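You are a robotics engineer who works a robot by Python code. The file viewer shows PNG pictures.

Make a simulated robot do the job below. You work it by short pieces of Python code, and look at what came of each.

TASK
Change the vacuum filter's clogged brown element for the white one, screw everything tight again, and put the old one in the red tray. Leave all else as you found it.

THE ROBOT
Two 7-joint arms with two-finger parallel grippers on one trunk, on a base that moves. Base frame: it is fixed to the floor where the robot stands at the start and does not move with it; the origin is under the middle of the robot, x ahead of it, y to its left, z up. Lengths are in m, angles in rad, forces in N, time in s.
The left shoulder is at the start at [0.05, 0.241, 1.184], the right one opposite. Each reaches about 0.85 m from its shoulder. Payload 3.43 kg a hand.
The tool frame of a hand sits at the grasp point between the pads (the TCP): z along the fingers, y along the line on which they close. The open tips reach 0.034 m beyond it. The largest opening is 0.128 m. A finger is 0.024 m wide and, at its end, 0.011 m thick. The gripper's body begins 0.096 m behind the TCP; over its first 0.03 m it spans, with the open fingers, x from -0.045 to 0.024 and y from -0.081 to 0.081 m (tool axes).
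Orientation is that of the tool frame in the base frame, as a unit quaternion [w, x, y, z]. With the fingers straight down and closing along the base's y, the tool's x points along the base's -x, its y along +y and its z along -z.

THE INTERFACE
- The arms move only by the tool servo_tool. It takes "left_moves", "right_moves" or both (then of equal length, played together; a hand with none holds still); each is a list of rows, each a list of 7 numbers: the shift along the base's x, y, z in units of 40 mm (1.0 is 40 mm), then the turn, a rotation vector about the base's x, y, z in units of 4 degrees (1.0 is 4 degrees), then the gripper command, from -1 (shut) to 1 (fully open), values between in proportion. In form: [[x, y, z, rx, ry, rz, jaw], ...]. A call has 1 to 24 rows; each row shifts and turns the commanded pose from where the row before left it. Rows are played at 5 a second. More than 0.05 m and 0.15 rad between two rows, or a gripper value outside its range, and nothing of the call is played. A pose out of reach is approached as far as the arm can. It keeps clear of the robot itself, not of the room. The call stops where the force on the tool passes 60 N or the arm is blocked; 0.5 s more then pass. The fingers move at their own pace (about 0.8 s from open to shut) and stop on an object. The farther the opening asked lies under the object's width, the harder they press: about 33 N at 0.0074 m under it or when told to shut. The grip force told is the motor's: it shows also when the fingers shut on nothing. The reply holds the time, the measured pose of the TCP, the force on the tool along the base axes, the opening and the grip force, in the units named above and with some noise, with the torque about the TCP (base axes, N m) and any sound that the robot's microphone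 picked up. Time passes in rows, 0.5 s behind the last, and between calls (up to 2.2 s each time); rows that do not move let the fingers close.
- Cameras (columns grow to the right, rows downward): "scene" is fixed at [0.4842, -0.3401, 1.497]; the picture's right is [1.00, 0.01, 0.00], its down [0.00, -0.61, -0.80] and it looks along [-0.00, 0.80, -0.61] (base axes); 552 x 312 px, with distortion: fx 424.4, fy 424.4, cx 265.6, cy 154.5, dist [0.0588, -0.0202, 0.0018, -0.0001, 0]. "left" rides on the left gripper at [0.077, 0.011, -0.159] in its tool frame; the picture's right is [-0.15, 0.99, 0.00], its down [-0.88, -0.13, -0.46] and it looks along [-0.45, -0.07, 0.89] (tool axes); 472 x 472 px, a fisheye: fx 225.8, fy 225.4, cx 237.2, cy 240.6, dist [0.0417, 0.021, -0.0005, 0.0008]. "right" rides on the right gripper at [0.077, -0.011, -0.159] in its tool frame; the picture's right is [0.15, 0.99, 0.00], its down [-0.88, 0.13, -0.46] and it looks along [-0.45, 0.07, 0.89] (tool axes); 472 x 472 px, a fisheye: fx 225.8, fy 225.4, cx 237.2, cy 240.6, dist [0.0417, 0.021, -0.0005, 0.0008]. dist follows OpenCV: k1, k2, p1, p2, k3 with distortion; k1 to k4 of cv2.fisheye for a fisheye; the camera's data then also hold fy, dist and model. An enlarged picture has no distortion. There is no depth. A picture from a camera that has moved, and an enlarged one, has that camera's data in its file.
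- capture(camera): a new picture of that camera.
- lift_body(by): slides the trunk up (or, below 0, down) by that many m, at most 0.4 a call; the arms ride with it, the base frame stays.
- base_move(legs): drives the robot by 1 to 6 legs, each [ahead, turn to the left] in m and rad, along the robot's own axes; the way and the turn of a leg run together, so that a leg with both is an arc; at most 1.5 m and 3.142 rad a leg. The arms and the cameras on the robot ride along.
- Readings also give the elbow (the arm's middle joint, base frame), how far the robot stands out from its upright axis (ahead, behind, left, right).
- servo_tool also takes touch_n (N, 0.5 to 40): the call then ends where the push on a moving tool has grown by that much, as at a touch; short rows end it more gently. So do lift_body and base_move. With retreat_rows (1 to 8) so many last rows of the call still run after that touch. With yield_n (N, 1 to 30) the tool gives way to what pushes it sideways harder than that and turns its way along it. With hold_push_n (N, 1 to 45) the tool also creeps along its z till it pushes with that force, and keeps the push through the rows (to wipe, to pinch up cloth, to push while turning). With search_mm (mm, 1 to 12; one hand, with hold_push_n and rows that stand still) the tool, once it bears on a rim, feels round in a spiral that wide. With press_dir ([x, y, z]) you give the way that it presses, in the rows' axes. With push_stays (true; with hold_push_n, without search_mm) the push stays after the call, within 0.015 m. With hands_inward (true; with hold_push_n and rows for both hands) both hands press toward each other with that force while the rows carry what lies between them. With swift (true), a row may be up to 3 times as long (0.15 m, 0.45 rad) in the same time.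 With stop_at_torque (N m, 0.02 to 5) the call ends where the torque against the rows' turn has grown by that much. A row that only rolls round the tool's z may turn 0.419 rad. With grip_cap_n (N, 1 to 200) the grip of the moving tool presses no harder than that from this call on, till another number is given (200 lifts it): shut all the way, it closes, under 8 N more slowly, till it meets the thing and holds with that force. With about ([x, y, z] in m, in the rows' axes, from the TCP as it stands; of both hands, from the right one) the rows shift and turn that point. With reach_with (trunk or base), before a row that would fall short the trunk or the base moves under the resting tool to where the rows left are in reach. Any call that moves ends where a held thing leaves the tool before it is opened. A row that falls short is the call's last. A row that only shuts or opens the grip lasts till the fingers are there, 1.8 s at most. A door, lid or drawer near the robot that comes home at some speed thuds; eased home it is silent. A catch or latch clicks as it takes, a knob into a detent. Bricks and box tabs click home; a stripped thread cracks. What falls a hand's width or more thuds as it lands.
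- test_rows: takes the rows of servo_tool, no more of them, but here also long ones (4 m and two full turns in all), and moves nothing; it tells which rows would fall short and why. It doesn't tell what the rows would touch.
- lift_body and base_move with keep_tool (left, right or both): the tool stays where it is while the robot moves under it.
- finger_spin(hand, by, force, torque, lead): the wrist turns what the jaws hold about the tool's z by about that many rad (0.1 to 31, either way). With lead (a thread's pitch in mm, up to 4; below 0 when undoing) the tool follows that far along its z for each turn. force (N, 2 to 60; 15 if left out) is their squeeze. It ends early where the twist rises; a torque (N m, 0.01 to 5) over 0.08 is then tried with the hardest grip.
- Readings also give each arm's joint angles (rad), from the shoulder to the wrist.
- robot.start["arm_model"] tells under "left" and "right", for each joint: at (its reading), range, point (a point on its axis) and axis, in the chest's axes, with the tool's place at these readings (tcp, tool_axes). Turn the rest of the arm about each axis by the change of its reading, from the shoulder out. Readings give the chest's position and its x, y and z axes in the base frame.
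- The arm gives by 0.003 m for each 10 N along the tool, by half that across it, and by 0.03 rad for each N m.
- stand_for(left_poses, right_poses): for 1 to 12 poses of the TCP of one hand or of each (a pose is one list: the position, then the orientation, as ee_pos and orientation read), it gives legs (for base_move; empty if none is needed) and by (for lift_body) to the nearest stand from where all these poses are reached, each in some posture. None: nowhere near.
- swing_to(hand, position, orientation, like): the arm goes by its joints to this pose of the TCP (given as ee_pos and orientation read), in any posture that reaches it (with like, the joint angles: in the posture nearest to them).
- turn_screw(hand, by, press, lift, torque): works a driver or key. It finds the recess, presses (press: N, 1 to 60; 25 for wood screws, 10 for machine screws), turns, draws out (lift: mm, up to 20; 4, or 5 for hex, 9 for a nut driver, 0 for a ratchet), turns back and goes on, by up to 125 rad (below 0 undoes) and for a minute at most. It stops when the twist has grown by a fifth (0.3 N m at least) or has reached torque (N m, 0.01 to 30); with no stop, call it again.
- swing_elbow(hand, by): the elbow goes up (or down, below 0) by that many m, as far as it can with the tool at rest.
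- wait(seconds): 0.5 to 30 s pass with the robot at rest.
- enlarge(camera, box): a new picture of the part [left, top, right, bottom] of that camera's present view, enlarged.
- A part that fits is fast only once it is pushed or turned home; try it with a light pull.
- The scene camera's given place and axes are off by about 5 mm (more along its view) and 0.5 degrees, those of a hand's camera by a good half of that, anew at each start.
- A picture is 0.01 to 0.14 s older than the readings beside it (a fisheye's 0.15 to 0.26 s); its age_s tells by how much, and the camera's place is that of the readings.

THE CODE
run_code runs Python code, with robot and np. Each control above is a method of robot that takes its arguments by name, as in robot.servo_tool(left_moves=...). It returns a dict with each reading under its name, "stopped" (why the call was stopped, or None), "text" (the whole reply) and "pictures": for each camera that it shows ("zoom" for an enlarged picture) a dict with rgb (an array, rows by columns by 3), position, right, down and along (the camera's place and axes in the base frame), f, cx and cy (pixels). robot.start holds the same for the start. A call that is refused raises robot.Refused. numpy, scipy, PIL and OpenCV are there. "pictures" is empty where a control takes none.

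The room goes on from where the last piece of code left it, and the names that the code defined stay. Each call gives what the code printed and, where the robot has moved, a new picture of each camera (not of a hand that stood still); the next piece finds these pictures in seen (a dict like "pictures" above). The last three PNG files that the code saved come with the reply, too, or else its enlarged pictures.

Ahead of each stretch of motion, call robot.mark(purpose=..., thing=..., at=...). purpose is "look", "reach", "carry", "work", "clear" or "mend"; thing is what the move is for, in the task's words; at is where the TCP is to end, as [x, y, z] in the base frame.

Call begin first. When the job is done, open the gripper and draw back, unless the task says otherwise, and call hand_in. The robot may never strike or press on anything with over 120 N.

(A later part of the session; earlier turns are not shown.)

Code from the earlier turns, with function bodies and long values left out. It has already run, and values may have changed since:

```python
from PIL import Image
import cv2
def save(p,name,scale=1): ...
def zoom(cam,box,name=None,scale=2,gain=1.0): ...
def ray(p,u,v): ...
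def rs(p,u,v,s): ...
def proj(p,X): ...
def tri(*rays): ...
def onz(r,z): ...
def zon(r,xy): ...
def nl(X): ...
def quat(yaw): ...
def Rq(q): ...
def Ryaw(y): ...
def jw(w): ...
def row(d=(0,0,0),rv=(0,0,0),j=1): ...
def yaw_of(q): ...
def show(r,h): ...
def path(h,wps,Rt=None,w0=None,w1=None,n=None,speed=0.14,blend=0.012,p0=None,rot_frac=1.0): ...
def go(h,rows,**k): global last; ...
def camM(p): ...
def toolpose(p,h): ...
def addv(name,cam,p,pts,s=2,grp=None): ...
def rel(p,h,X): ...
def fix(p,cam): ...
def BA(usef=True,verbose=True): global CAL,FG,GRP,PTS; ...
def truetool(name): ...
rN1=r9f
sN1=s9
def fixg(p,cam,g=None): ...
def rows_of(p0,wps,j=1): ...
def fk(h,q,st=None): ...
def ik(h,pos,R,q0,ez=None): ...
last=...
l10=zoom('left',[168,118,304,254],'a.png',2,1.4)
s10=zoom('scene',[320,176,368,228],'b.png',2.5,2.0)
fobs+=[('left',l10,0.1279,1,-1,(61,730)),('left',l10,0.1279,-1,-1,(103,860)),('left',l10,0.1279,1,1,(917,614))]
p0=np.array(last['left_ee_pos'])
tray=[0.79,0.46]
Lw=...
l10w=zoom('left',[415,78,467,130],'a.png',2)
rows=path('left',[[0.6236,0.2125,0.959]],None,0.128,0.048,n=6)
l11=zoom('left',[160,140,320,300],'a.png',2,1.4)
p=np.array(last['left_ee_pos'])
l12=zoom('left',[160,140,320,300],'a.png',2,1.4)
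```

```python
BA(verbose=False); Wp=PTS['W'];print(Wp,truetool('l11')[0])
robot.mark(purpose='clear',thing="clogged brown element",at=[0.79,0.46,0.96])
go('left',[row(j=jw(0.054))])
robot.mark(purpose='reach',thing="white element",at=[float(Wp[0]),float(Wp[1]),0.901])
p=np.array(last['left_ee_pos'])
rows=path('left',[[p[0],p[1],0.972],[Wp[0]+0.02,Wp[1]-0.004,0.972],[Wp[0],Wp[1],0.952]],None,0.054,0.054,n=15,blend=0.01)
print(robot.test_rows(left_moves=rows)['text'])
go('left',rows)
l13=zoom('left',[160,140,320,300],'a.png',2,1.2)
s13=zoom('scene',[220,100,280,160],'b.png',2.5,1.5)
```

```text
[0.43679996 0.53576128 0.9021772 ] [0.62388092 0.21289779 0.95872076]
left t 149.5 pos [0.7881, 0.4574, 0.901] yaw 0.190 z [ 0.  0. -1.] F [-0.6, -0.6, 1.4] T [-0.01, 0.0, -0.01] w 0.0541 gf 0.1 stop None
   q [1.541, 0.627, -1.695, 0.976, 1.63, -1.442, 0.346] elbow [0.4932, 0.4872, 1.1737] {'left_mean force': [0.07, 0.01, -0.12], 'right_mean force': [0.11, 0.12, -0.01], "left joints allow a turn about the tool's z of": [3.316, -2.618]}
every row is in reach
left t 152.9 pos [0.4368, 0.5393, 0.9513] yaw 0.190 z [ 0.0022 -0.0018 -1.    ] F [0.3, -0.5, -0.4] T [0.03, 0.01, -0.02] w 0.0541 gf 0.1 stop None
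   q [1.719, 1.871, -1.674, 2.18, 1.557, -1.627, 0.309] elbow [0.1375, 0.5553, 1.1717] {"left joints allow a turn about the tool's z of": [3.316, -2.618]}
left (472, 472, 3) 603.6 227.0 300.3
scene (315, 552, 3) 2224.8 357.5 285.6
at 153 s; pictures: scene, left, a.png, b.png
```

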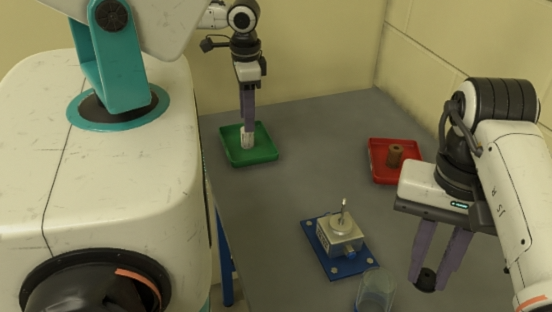

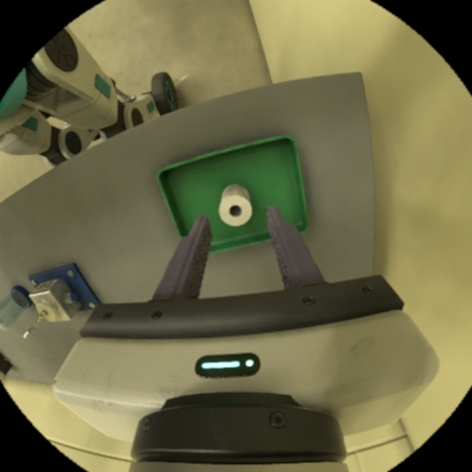

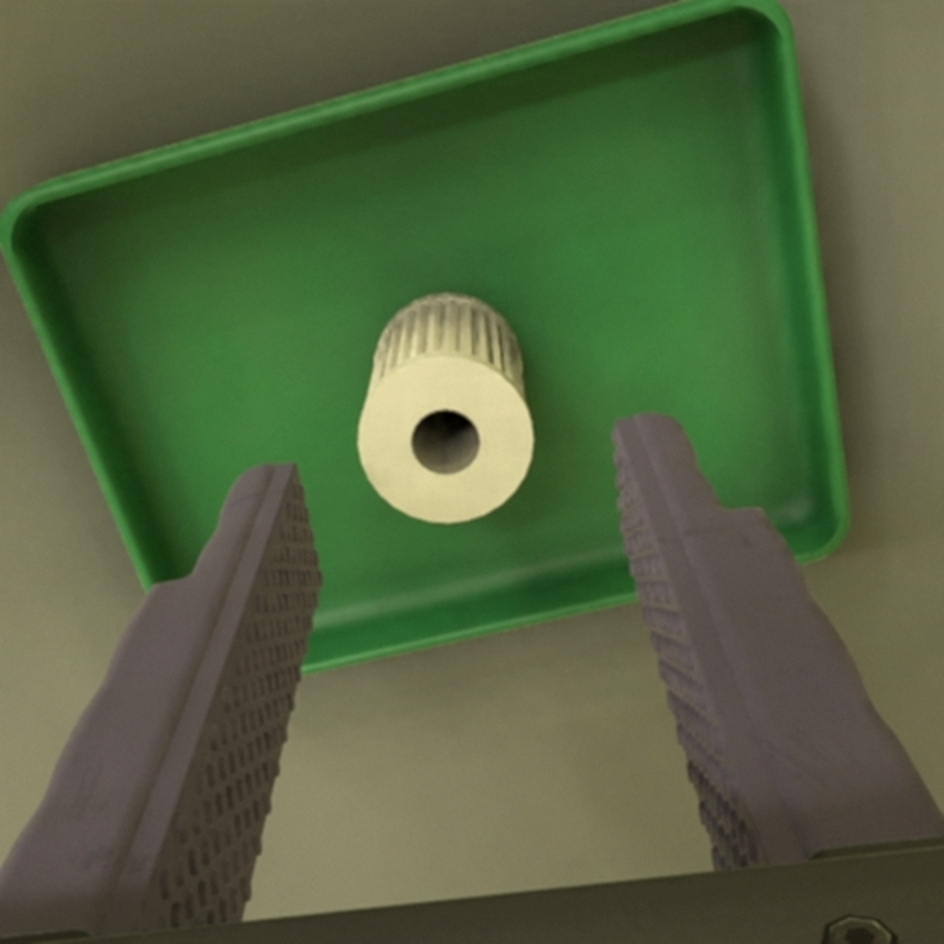

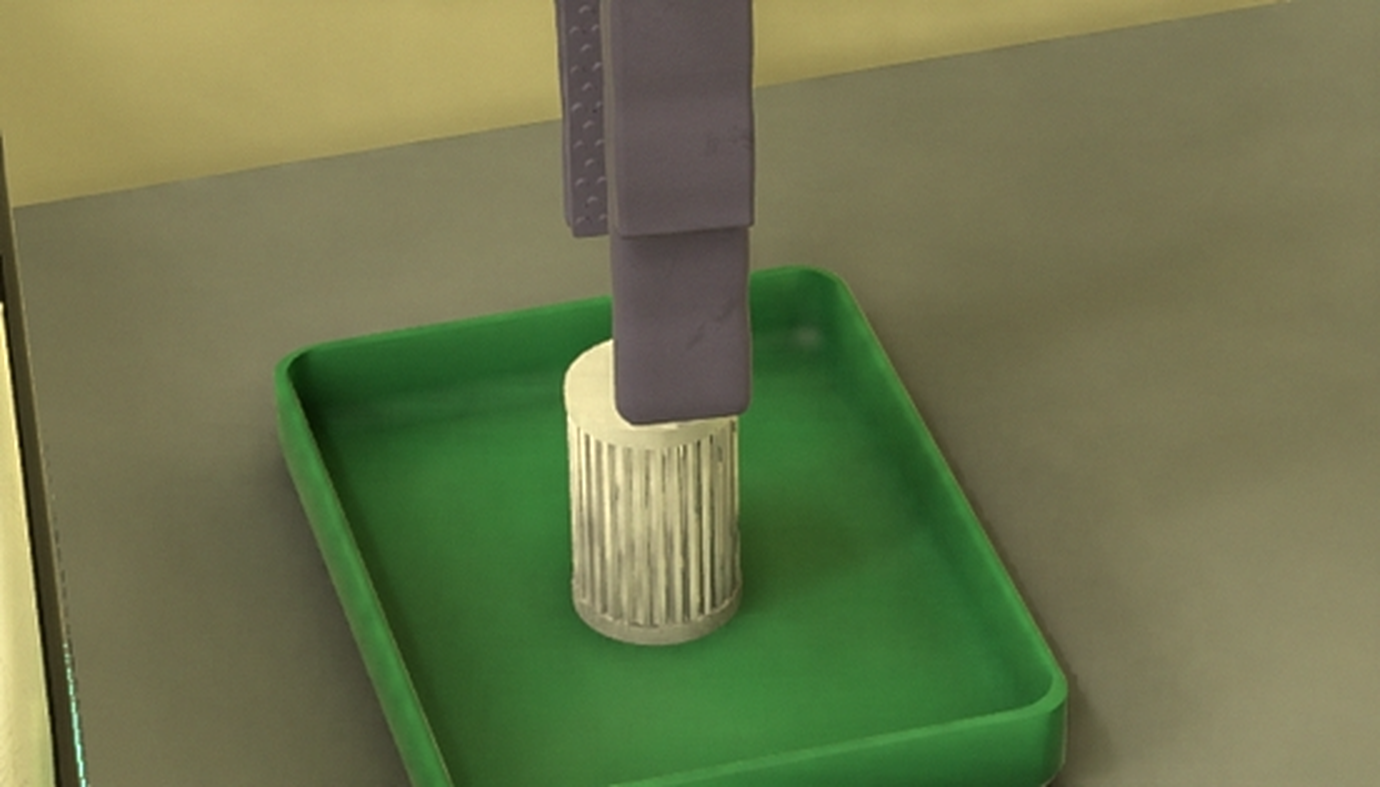

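```python
def toolray(p,h,u,v,s=2):
    t,Rt=toolpose(p,h); o,d=rs(fix(p,h),u,v,s); return Rt.T@(o-t),Rt.T@d
ref=onz(toolray(l12,'left',462,592),-0.0012)
dz=last['left_ee_pos'][2]-0.901
now=onz(toolray(l13,'left',446,441.5),-0.0012+dz)
d=Rq(last['left_orientation']).apply(now-ref); print(ref,now,d)
p=np.array(last['left_ee_pos'])
if np.linalg.norm(d[:2])<0.007:
    go('left',path('left',[p+d*[0.8,0.8,0.3],p+d],None,0.054,0.046,n=5,blend=0.004))
    if not last['stopped']: go('left',[row(j=jw(0.022))],grip_cap_n=12)
l14=zoom('left',[160,140,320,300],'a.png',2,1.2)
```

```text
[ 0.000226   -0.00029952 -0.0012    ] [ 0.00652989 -0.00235891  0.0491    ] [-0.00569126 -0.00330452 -0.05030666]
left t 154.2 pos [0.4309, 0.5358, 0.9] yaw 0.190 z [ 0.0022 -0.0018 -1.    ] F [-0.1, -0.1, -1.0] T [0.0, -0.03, -0.02] w 0.0471 gf 0.0 stop None
   q [1.628, 1.88, -1.787, 2.192, 1.461, -1.45, 0.318] elbow [0.1329, 0.5539, 1.175] {"left joints allow a turn about the tool's z of": [3.316, -2.618]}
left t 156.0 pos [0.4309, 0.5347, 0.9005] yaw 0.190 z [ 0.0022 -0.0018 -1.    ] F [0.3, -0.2, -0.9] T [0.0, 0.03, 0.02] w 0.032 gf 9.5 stop None
   q [1.628, 1.881, -1.785, 2.192, 1.463, -1.452, 0.318] elbow [0.1329, 0.5539, 1.175] {'left_mean force': [-0.05, -0.01, -0.02], 'right_mean force': [0.04, -0.3, -0.1], "left joints allow a turn about the tool's z of": [3.316, -2.618]}
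left (472, 472, 3) 603.6 227.0 300.3
at 156 s; pictures: scene, left, a.png
```

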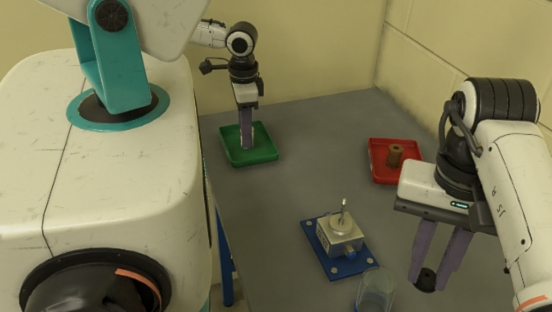

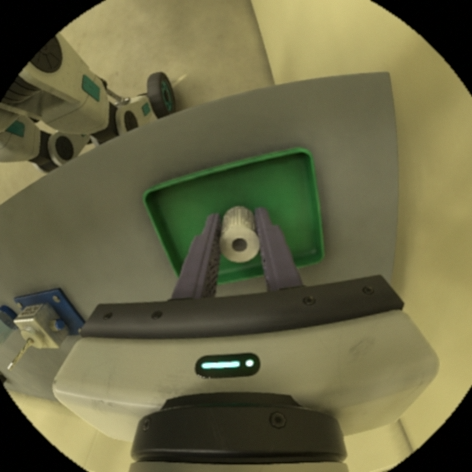

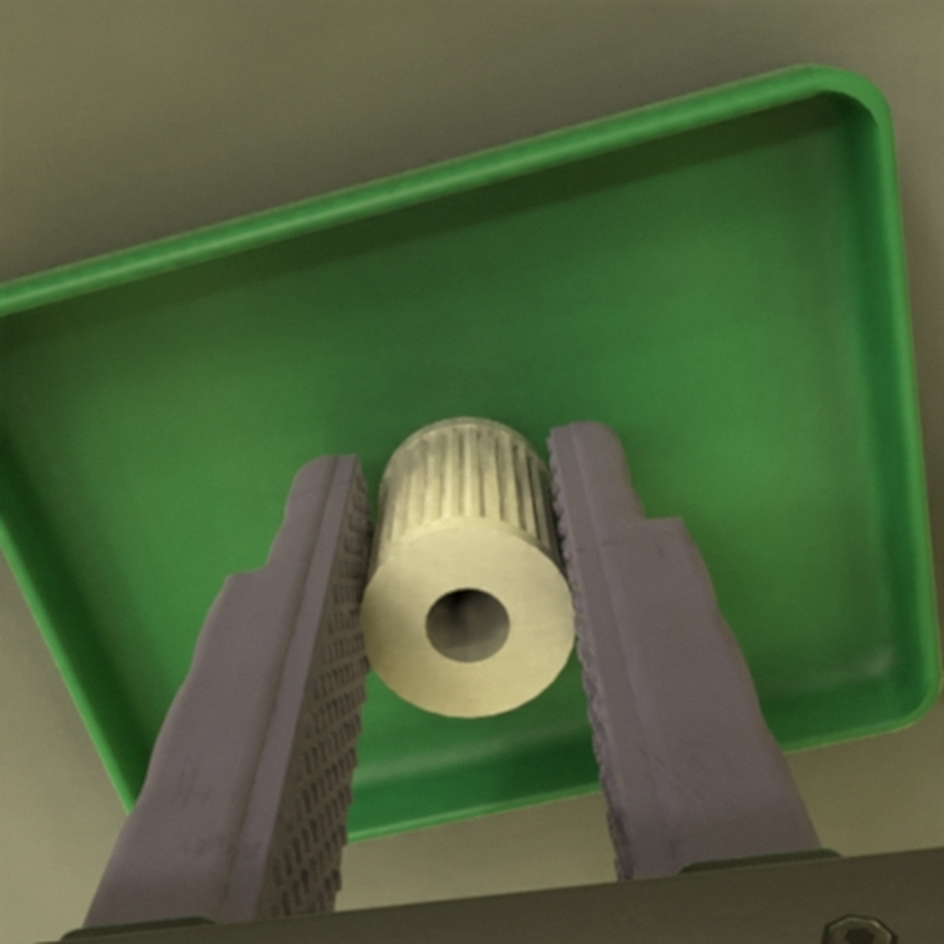

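```python
off=onz(toolray(l14,'left',468,625),-0.0017)-ref; dW=Ryaw(0.19).apply(off); print(off,dW)
tgt=np.array([0.6243,0.2123,0.9593])-dW
robot.mark(purpose='carry',thing="white element",at=[float(x) for x in tgt])
p=np.array(last['left_ee_pos'])
rows=path('left',[[p[0],p[1],0.965],[0.52,0.39,1.04],[tgt[0]-0.005,tgt[1]+0.009,1.052],[tgt[0],tgt[1],1.031]],None,0.022,0.022,n=17,blend=0.01)
go('left',rows+[row(j=jw(0.022))]); print(tgt)
```

```text
[-0.00546639  0.00015241 -0.0005    ] [0.00533923 0.00118205 0.0005    ]
left t 159.9 pos [0.6213, 0.2108, 1.033] yaw 0.190 z [ 0.  0. -1.] F [0.2, -0.2, -0.3] T [0.01, 0.02, 0.0] w 0.032 gf 9.4 stop None
   q [1.812, 0.609, -1.569, 1.97, 1.81, -1.625, 1.365] elbow [0.4889, 0.4781, 1.2509] {"left joints allow a turn about the tool's z of": [4.363, -2.094]}
[0.61896077 0.21111795 0.9588    ]
at 160 s; pictures: scene, left
```

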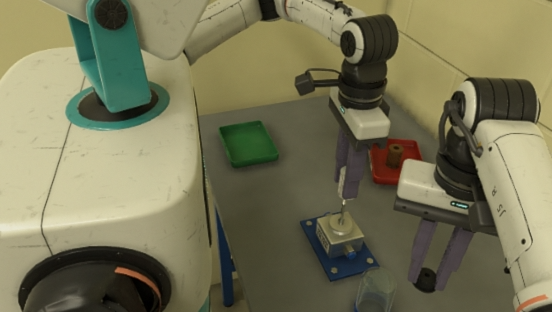

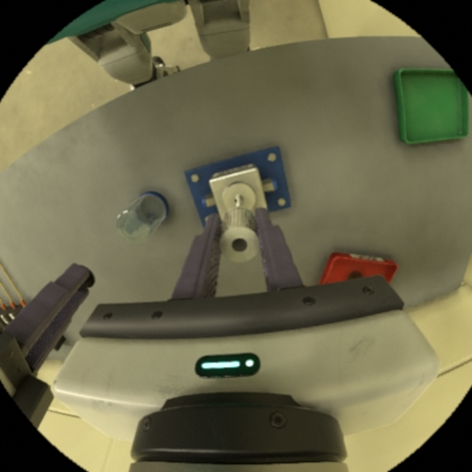

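```python
l15=zoom('left',[160,130,320,290],'a.png',2,1.2)
s15=zoom('scene',[318,160,374,228],'b.png',2.5,1.7)
```

```text
left (472, 472, 3) 595.8 226.9 330.8
scene (315, 552, 3) 1969.2 -95.8 -25.2
at 160 s; pictures: a.png, b.png
```

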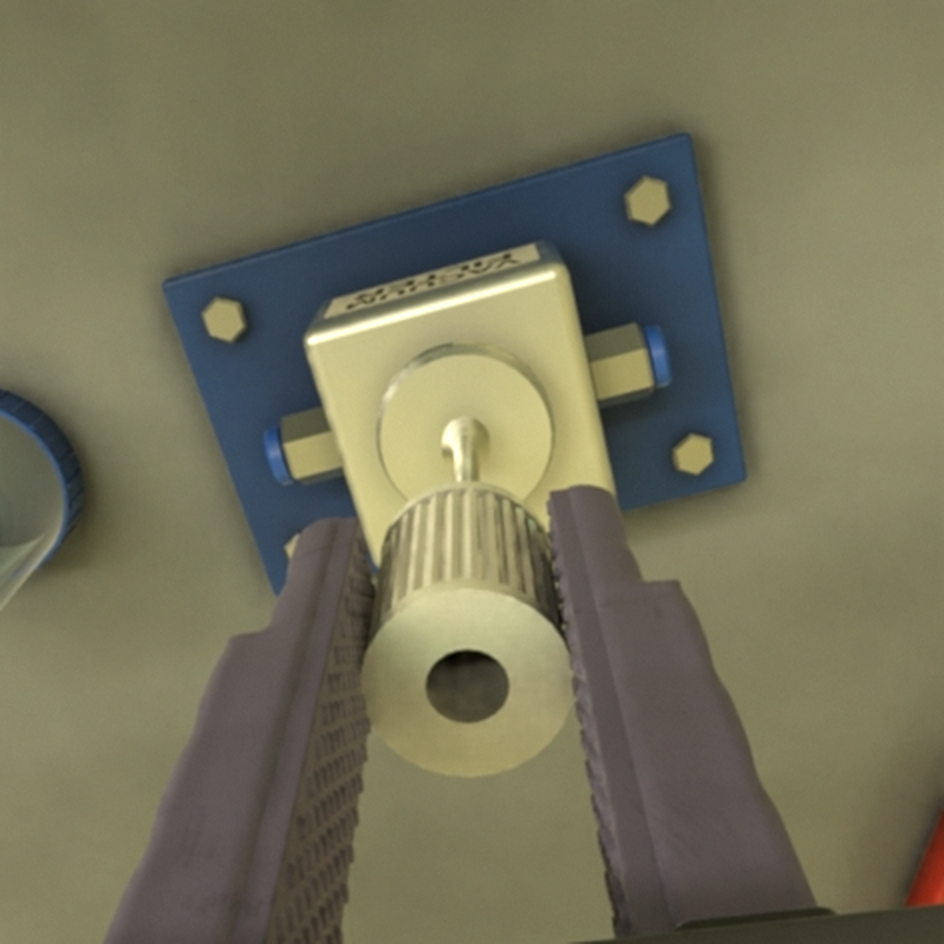

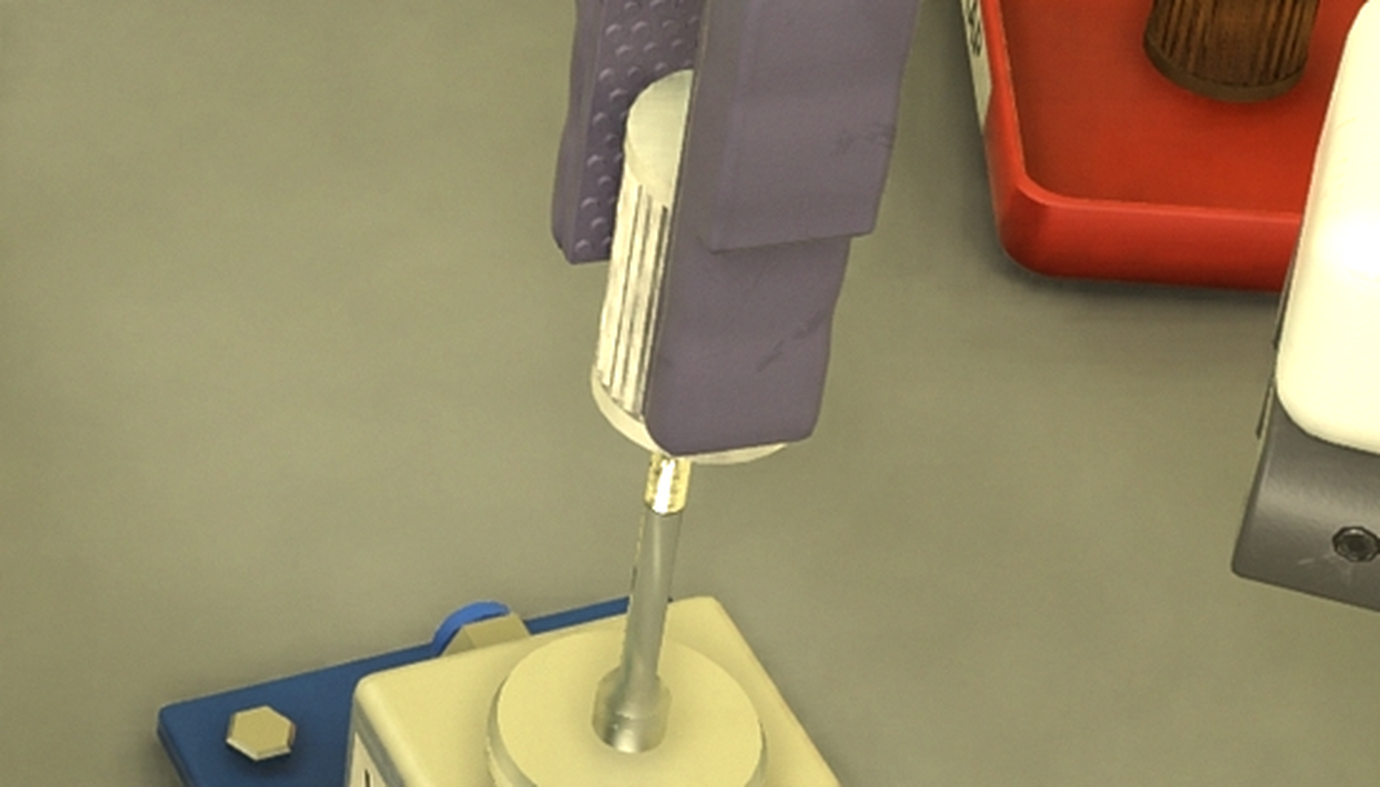

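```python
addv('l15','left',l15,dict(A=(647.5,201),B=(223,319.5),D=(693,454.5)),2,'l15')
BA(verbose=False); t,Rt=truetool('l15'); e=onz(toolray(l15,'left',468,686),-0.0017)
print(t,toolpose(l15,'left')[0],Rt[:,2],t+Rt@e,t+Rt@(e+[0,0,0.049]),PTS['T'])
def overlay(p,pf,circles,name,s=2.5,gain=1.7):
    im=np.array(Image.fromarray(np.clip(p['rgb']*gain,0,255).astype(np.uint8)).resize((int(p['rgb'].shape[1]*s),int(p['rgb'].shape[0]*s)),Image.LANCZOS))
    a=np.linspace(0,2*np.pi,60)
    for c,r,col in circles:
        for u,v in (proj(pf,np.array(c)+r*np.stack([np.cos(a),np.sin(a),0*a],1))+.5)*s-.5: cv2.circle(im,(int(round(u)),int(round(v))),1,col,-1)
    Image.fromarray(im).save(name)
b=t+Rt@(e+[0,0,0.049])
overlay(s15,fixg(s15,'scene','s'),[(b,0.0165,(255,0,0)),(t+Rt@e,0.0165,(255,0,0)),([*PTS['T'][:2],b[2]],0.0165,(0,0,255)),([*PTS['T'][:2],0.911],0.0215,(0,0,255))],'a.png')
```

```text
[0.62014866 0.21166349 1.0338009 ] [0.62163054 0.21198342 1.03385069] [-0.00276114  0.00259303 -0.99999424] [0.62537648 0.21256246 1.03548865] [0.62524119 0.21268951 0.98648893] [0.62355977 0.21271727 0.97146074]
at 160 s; pictures: a.png
```

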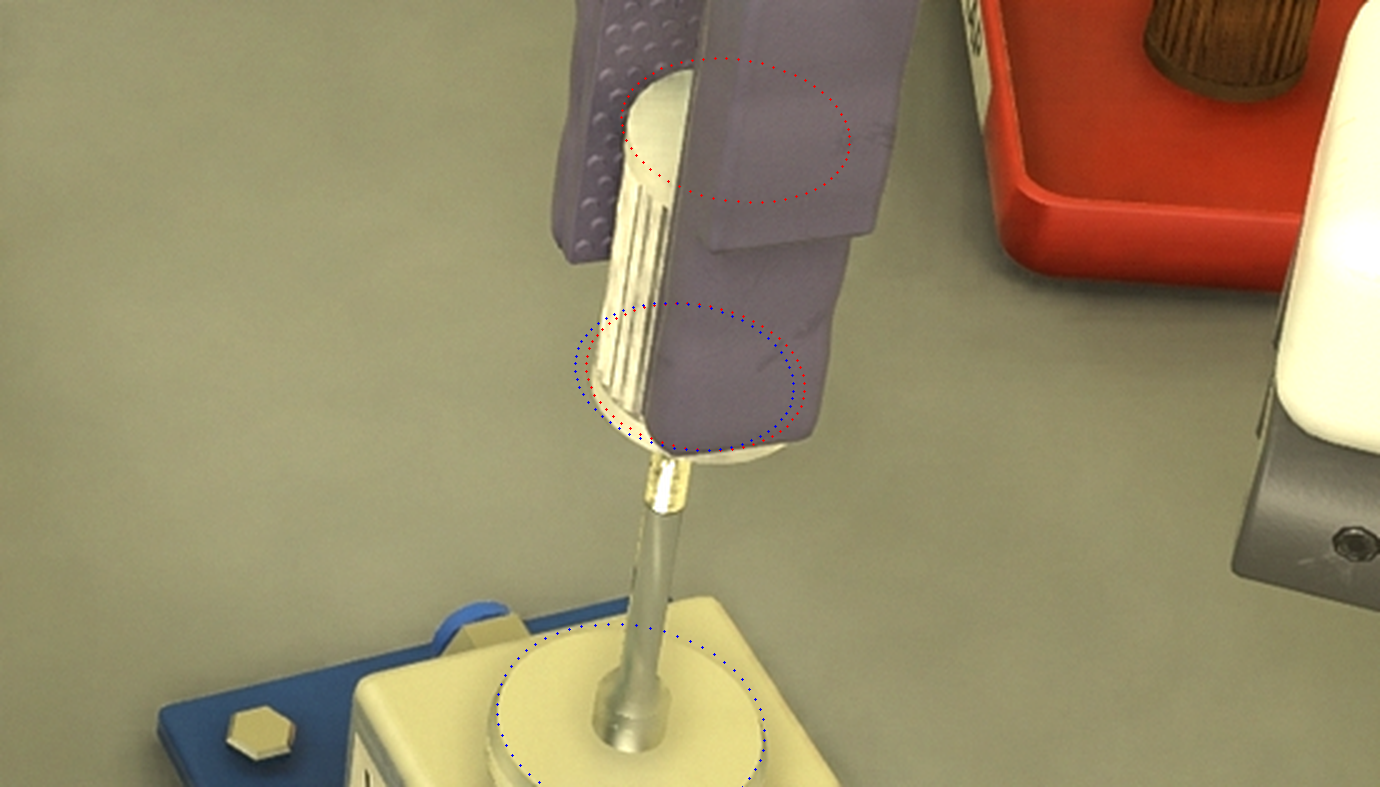

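```python
J=jw(0.022)
rows=[row([-0.0014,0.0002,-0.003],j=J),row([-0.0009,0.0002,-0.005],j=J)]+[row([0,0,-0.005],j=J)]*11+[row([0,0,-0.003],j=J)]*5
go('left',rows,touch_n=4)
l16=zoom('left',[160,140,320,300],'a.png',2,1.2)
s16=zoom('scene',[320,188,368,240],'b.png',2.5,1.5)
```

```text
left t 164.0 pos [0.6183, 0.2117, 0.958] yaw 0.190 z [ 2.e-03  2.e-04 -1.e+00] F [1.6, 0.1, 0.2] T [-0.03, -0.04, -0.02] w 0.032 gf 10.1 stop stopped in row 18 (left hand): the force on the tool changed by as much as was asked; the commanded pose now lies on the row's line, as far along as the tool got
   q [1.674, 0.628, -1.655, 2.03, 1.632, -1.511, 1.395] elbow [0.4917, 0.4869, 1.2115] {"left joints allow a turn about the tool's z of": [4.363, -1.571], 'stopped in row 18 (left hand)': "the force on the tool changed by as much as was asked; the commanded pose now lies on the row's line, as far along as the tool got"}
left (472, 472, 3) 603.6 227.0 300.3
scene (315, 552, 3) 2576.7 -198.4 -202.6
at 164 s; pictures: scene, left, a.png, b.png
```

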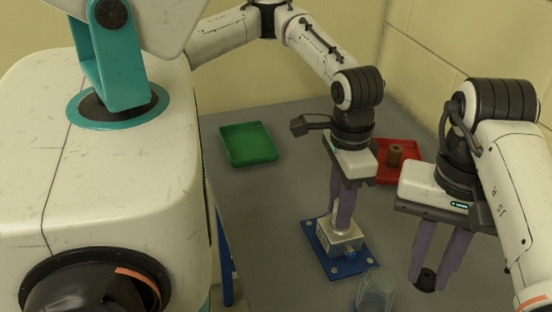

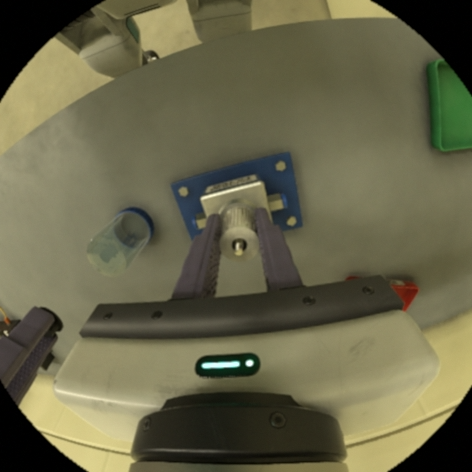

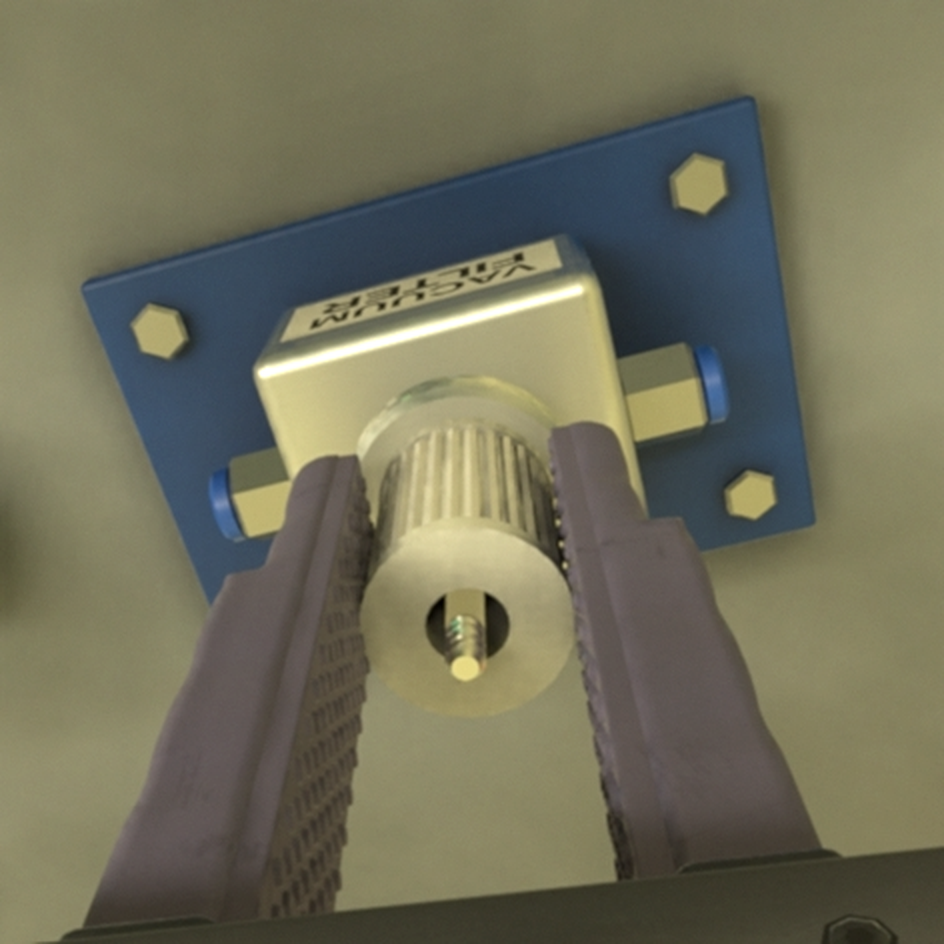

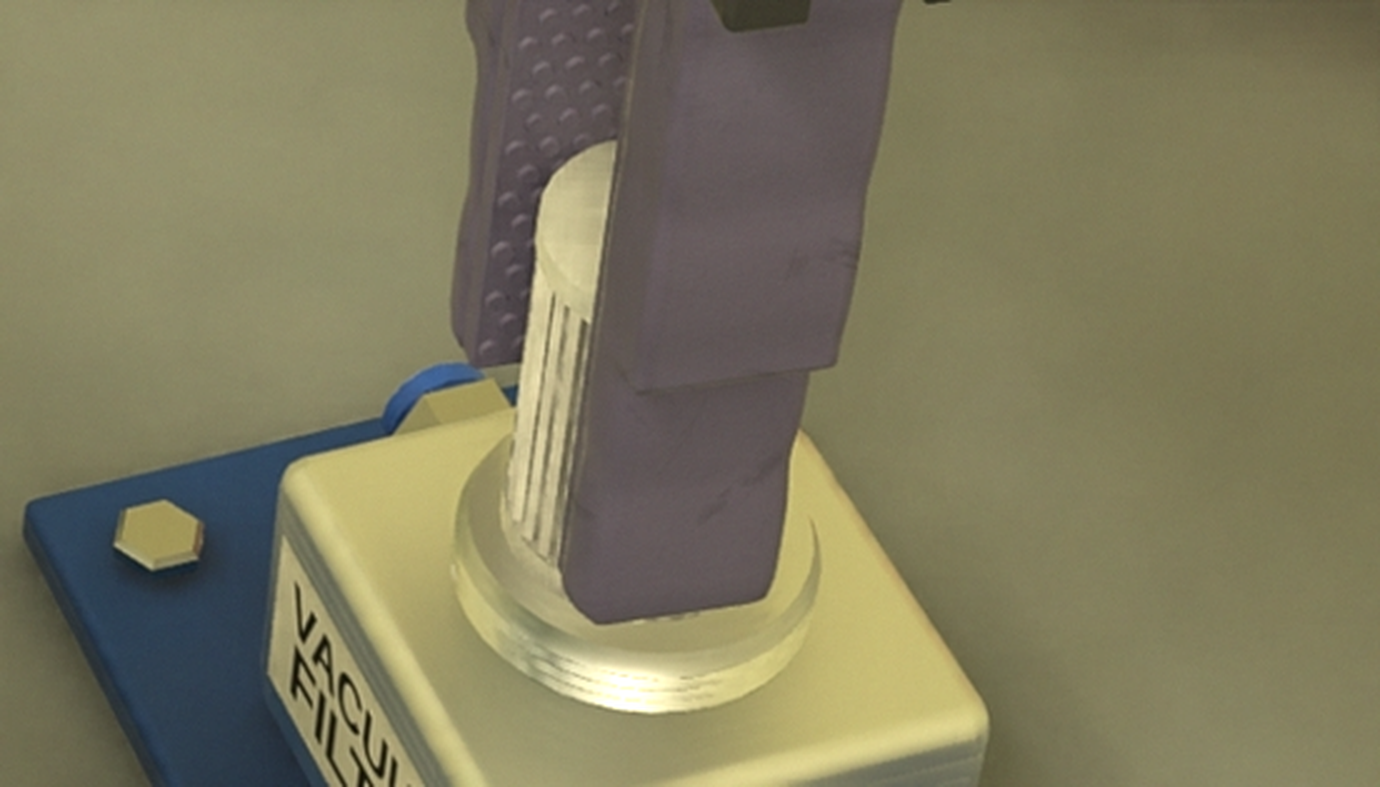

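```python
robot.mark(purpose='clear',thing="white element",at=[0.52,0.45,1.04])
go('left',[row(j=jw(0.054))])
p=np.array(last['left_ee_pos'])
go('left',path('left',[[p[0],p[1],1.035],[0.52,0.45,1.04]],None,0.054,0.054,n=11,blend=0.01))
robot.mark(purpose='carry',thing="nut onto the stud",at=[0.6238,0.2127,1.007])
rows=path('right',[[0.626,0.206,1.038],[0.6238,0.2127,1.021]],None,0.0175,0.0175,n=9,blend=0.006)
go('right',rows+[row(j=jw(0.0175))])
```

```text
left t 164.8 pos [0.6169, 0.2114, 0.9588] yaw 0.190 z [ 2.e-03  2.e-04 -1.e+00] F [0.3, 0.0, 1.0] T [0.0, 0.0, -0.01] w 0.0542 gf 0.0 stop None
   q [1.674, 0.63, -1.655, 2.033, 1.632, -1.511, 1.398] elbow [0.4917, 0.4869, 1.2115] {'left_mean force': [0.42, 0.05, -0.07], 'right_mean force': [-0.4, 0.16, -0.14], "left joints allow a turn about the tool's z of": [4.363, -1.571]}
left t 167.4 pos [0.5203, 0.4516, 1.0392] yaw 0.190 z [ 0.  0. -1.] F [-0.3, 0.6, -0.2] T [0.0, 0.0, -0.01] w 0.0542 gf 0.0 stop None
   q [1.787, 1.452, -1.473, 2.152, 1.768, -1.815, 0.723] elbow [0.263, 0.5818, 1.2003] {"left joints allow a turn about the tool's z of": [3.665, -2.269]}
right t 169.6 pos [0.6254, 0.2144, 1.0206] yaw 1.215 z [-0.009   0.0059 -0.9999] F [0.1, -0.9, 0.4] T [-0.04, -0.06, 0.03] w 0.0226 gf 19.5 stop None
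   q [1.665, -0.126, -1.447, 1.365, -1.494, 1.693, -2.662] elbow [0.6429, -0.0874, 1.2152] {"right joints allow a turn about the tool's z of": [5.76, -0.349]}
at 170 s; pictures: scene, right, left
```

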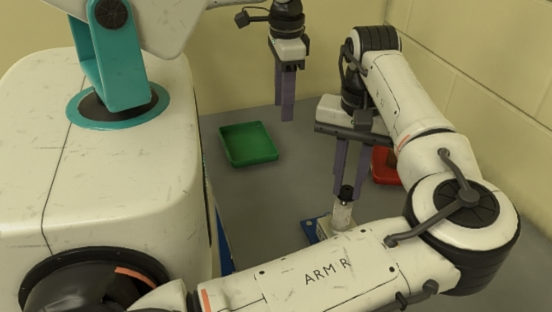

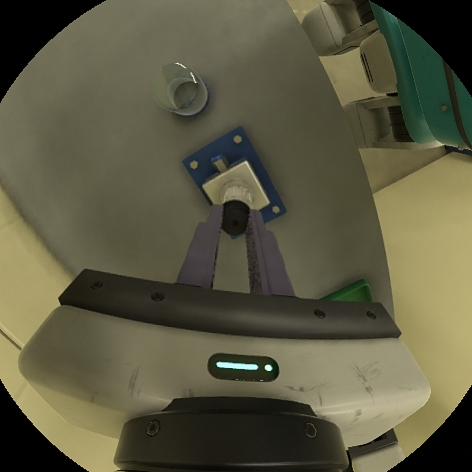

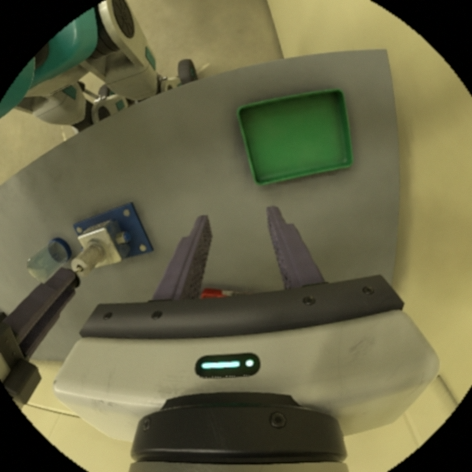

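```python
r17=zoom('right',[168,130,304,266],'a.png',2,1.5)
c=proj(fix(seen['left'],'left'),[0.6235,0.2126,0.965])[0];print(c)
LB=[float(c[0]-35),float(c[1]-35),float(c[0]+35),float(c[1]+35)]
l17=zoom('left',LB,'b.png',2,1.5)
s17=zoom('scene',[320,176,368,228],'c.png',2.5,1.8)
```

```text
right (472, 472, 3) 708.1 240.2 386.9
[ 78.24081834 269.74504768]
left (472, 472, 3) 910.7 1019.7 82.2
scene (315, 552, 3) 2576.7 -198.6 -130.0
at 170 s; pictures: a.png, b.png, c.png
```

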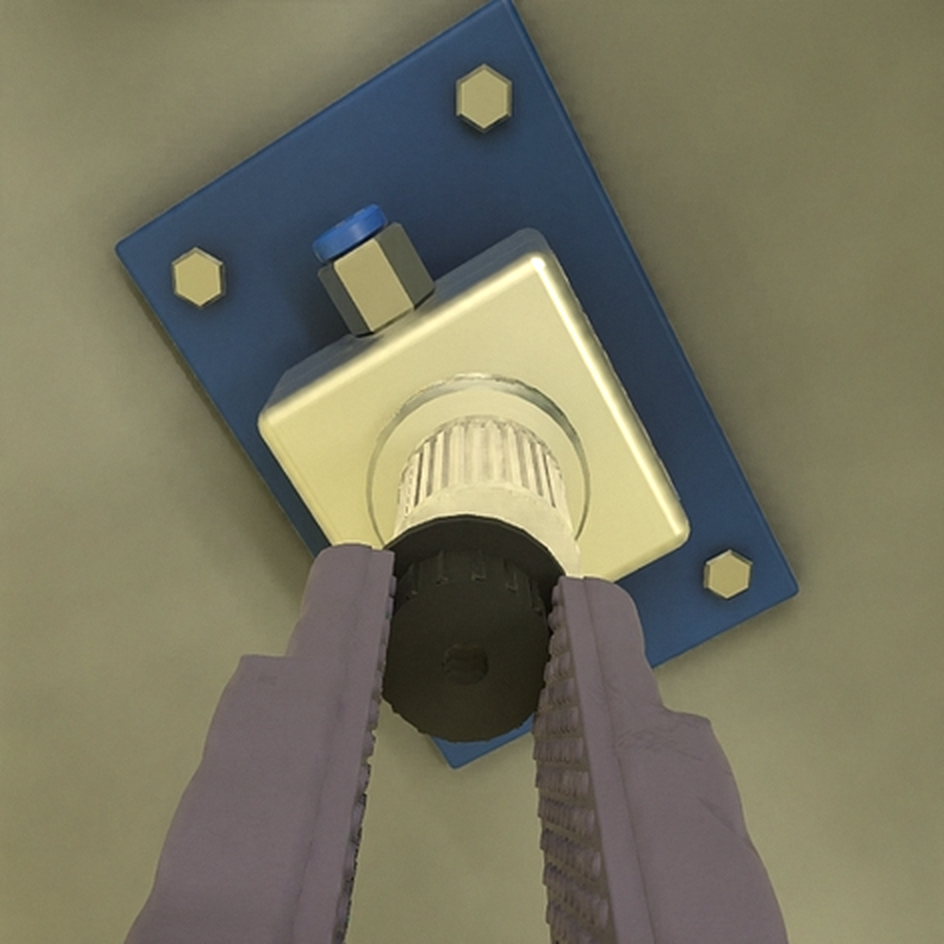

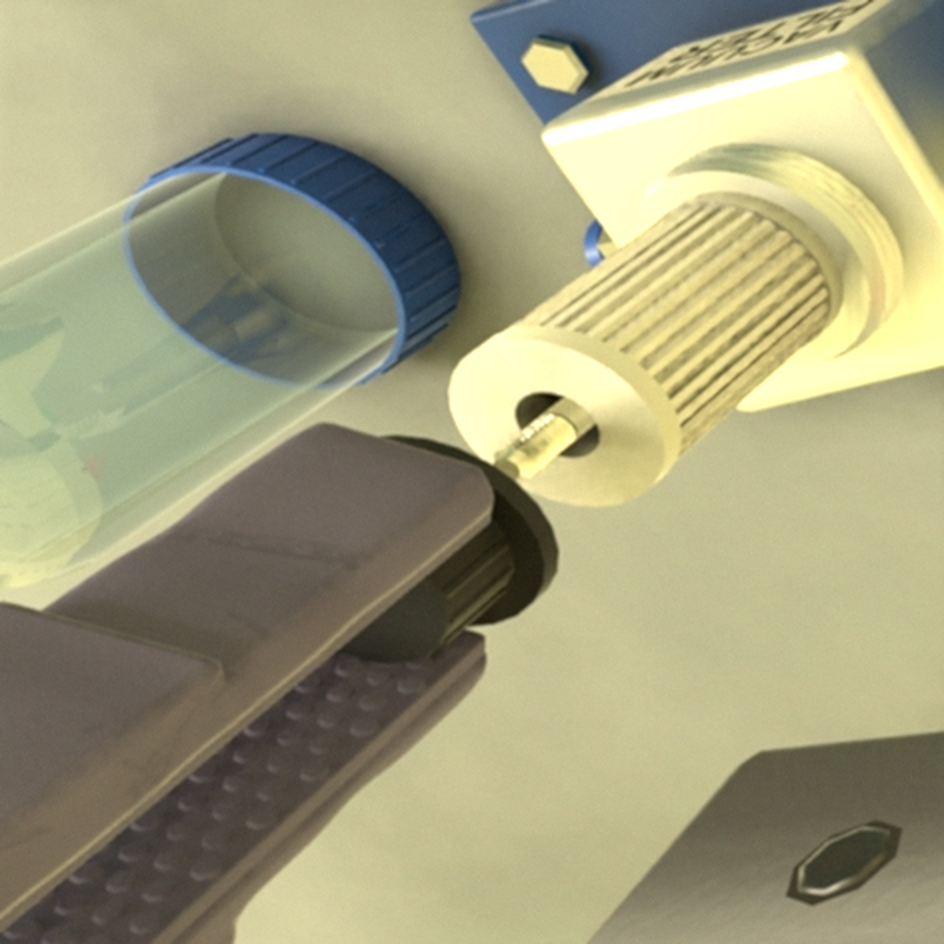

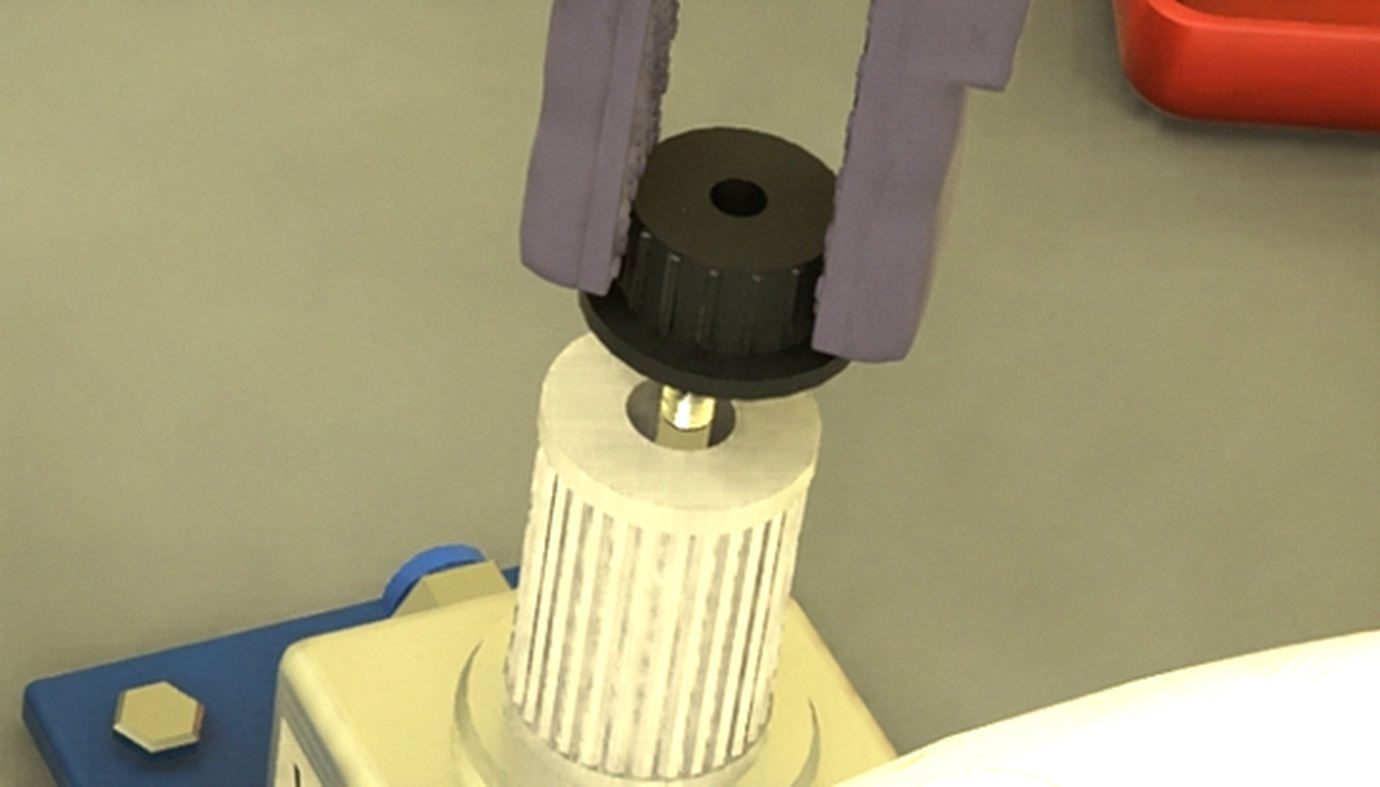

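```python
addv('r17','right',r17,dict(B=(484,98),C=(198,277.5),A=(727.5,574.5),M=(465.5,664)),2,'r17')
addv('s17','scene',s17,dict(M=(738.5,197.5)),2.5,'s')
addv('rN1','right',rN1,dict(B=(468.5,87.5),C=(171,275),A=(724,584),M0=(465.5,664)),2,'rN1')
addv('sN1','scene',sN1,dict(M0=(708.5,251.5)),2.5,'s')
BA(verbose=False)
for k in('T','N','M0','M'): print(k,PTS[k].round(4))
print(truetool('r17')[0],truetool('rN1')[0],truetool('r17')[1][:,2])
```

```text
T [0.6235 0.2128 0.9715]
N [0.6235 0.2127 0.9758]
M0 [0.6233 0.2132 0.9855]
M [0.6258 0.2124 0.9947]
[0.62550518 0.2096323  1.02559604] [0.62322354 0.21213087 1.01235146] [-0.00718785  0.00431778 -1.00000783]
at 170 s; pictures: none, as the robot has not moved
```

```python
print(toolpose(r17,'right')[0],toolpose(rN1,'right')[0],fk('right',last['right_joint angles'])[0])
addv('l17','left',l17,dict(B=(553,65),T=(506,468),E2=(557,425)),2,'l17')
addv('s17','scene',s17,dict(M=(738.5,197.5),E2=(681,412.5)),2.5,'s')
BA(verbose=False); print(PTS['E2'],PTS['E'])
sr=rs(fixg(s17,'scene','s'),738.5,197.5,2.5)
cs=[]
for zz,col in((0.993,(255,0,0)),(0.996,(0,255,0)),(0.999,(0,0,255))):
    M=onz(sr,zz); print(M); cs+=[(M+[0,0,-0.0157],0.017,col),(M,0.0125,col)]
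overlay(l17,fixg(l17,'left','l17'),cs,'a.png',3,1.6)
im=Image.open('a.png').crop((400,550,950,1100)).resize((1100,1100),Image.LANCZOS); im.save('a.png')
```

```text
[0.62625885 0.21197299 1.02072465] [0.62313461 0.21242861 1.01109578] [0.62492293 0.21272145 1.02148048]
[0.62301874 0.21270668 0.96013319] [0.62359323 0.21287939 0.95989254]
[0.62614403 0.2143822  0.993     ]
[0.62528522 0.21106908 0.996     ]
[0.6244264  0.20775596 0.999     ]
at 170 s; pictures: a.png
```

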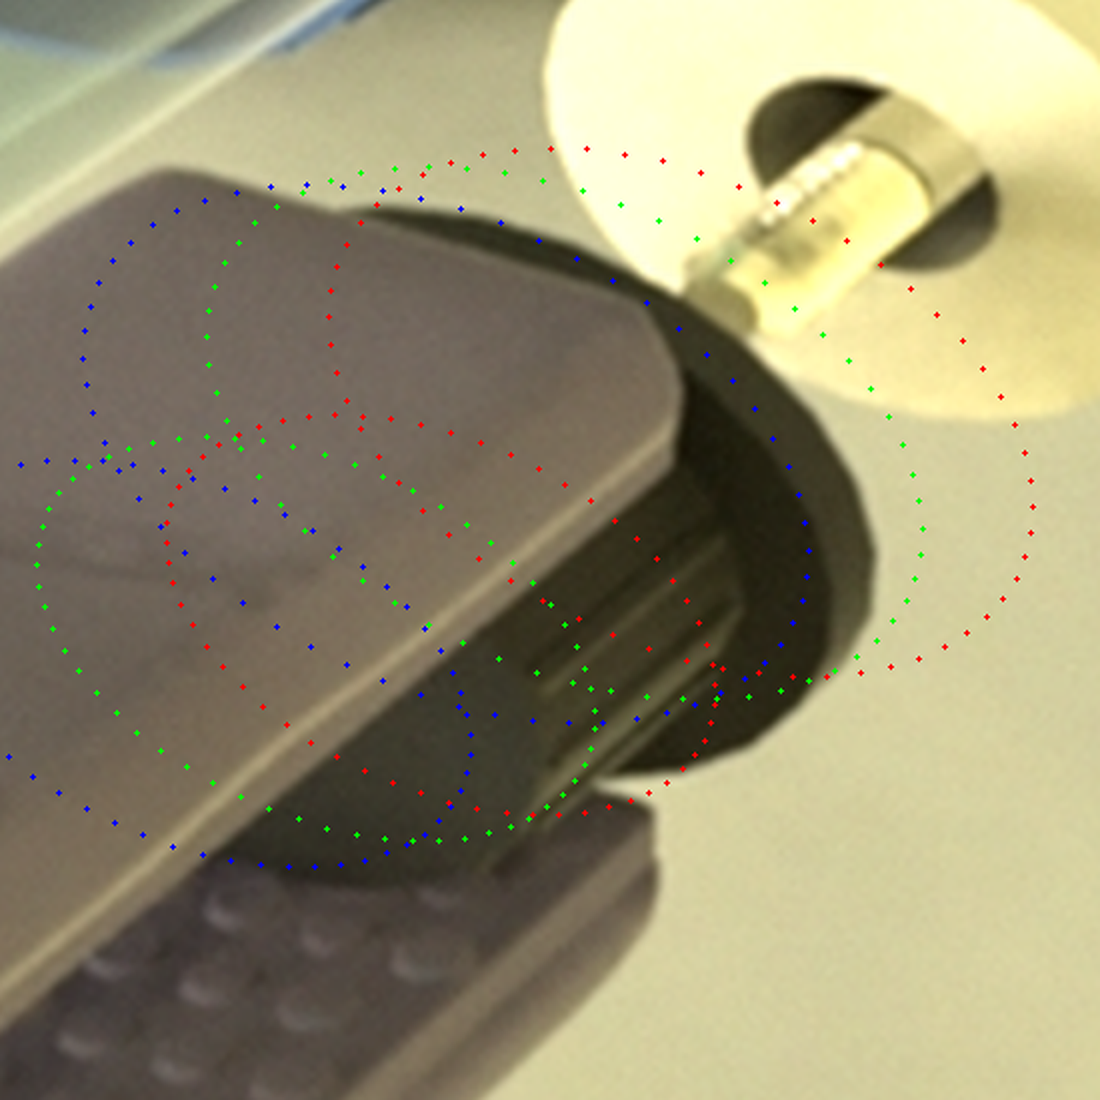

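```python
last=robot.wait(seconds=0.5); show(last,'right')
r17=zoom('right',[168,130,304,266],'a.png',2,1.5)
l17=zoom('left',LB,'b.png',2,1.5)
s17=zoom('scene',[320,176,368,228],'c.png',2.5,1.8)
print(toolpose(r17,'right')[0])
```

```text
right t 170.1 pos [0.6253, 0.2141, 1.0207] yaw 1.215 z [-0.0074  0.0071 -0.9999] F [0.3, 0.3, -0.2] T [-0.03, -0.02, -0.02] w 0.0226 gf 19.9 stop None
   q [1.663, -0.124, -1.447, 1.368, -1.496, 1.693, -2.66] elbow [0.6437, -0.0859, 1.2139] {'left_mean force': [-0.01, -0.18, 0.19], 'right_mean force': [-0.23, -0.18, -0.15]}
right (472, 472, 3) 708.1 240.2 386.9
left (472, 472, 3) 910.7 1019.7 82.2
scene (315, 552, 3) 2576.7 -198.6 -130.0
[0.62619625 0.21162642 1.02084135]
at 170 s; pictures: scene, a.png, b.png, c.png
```

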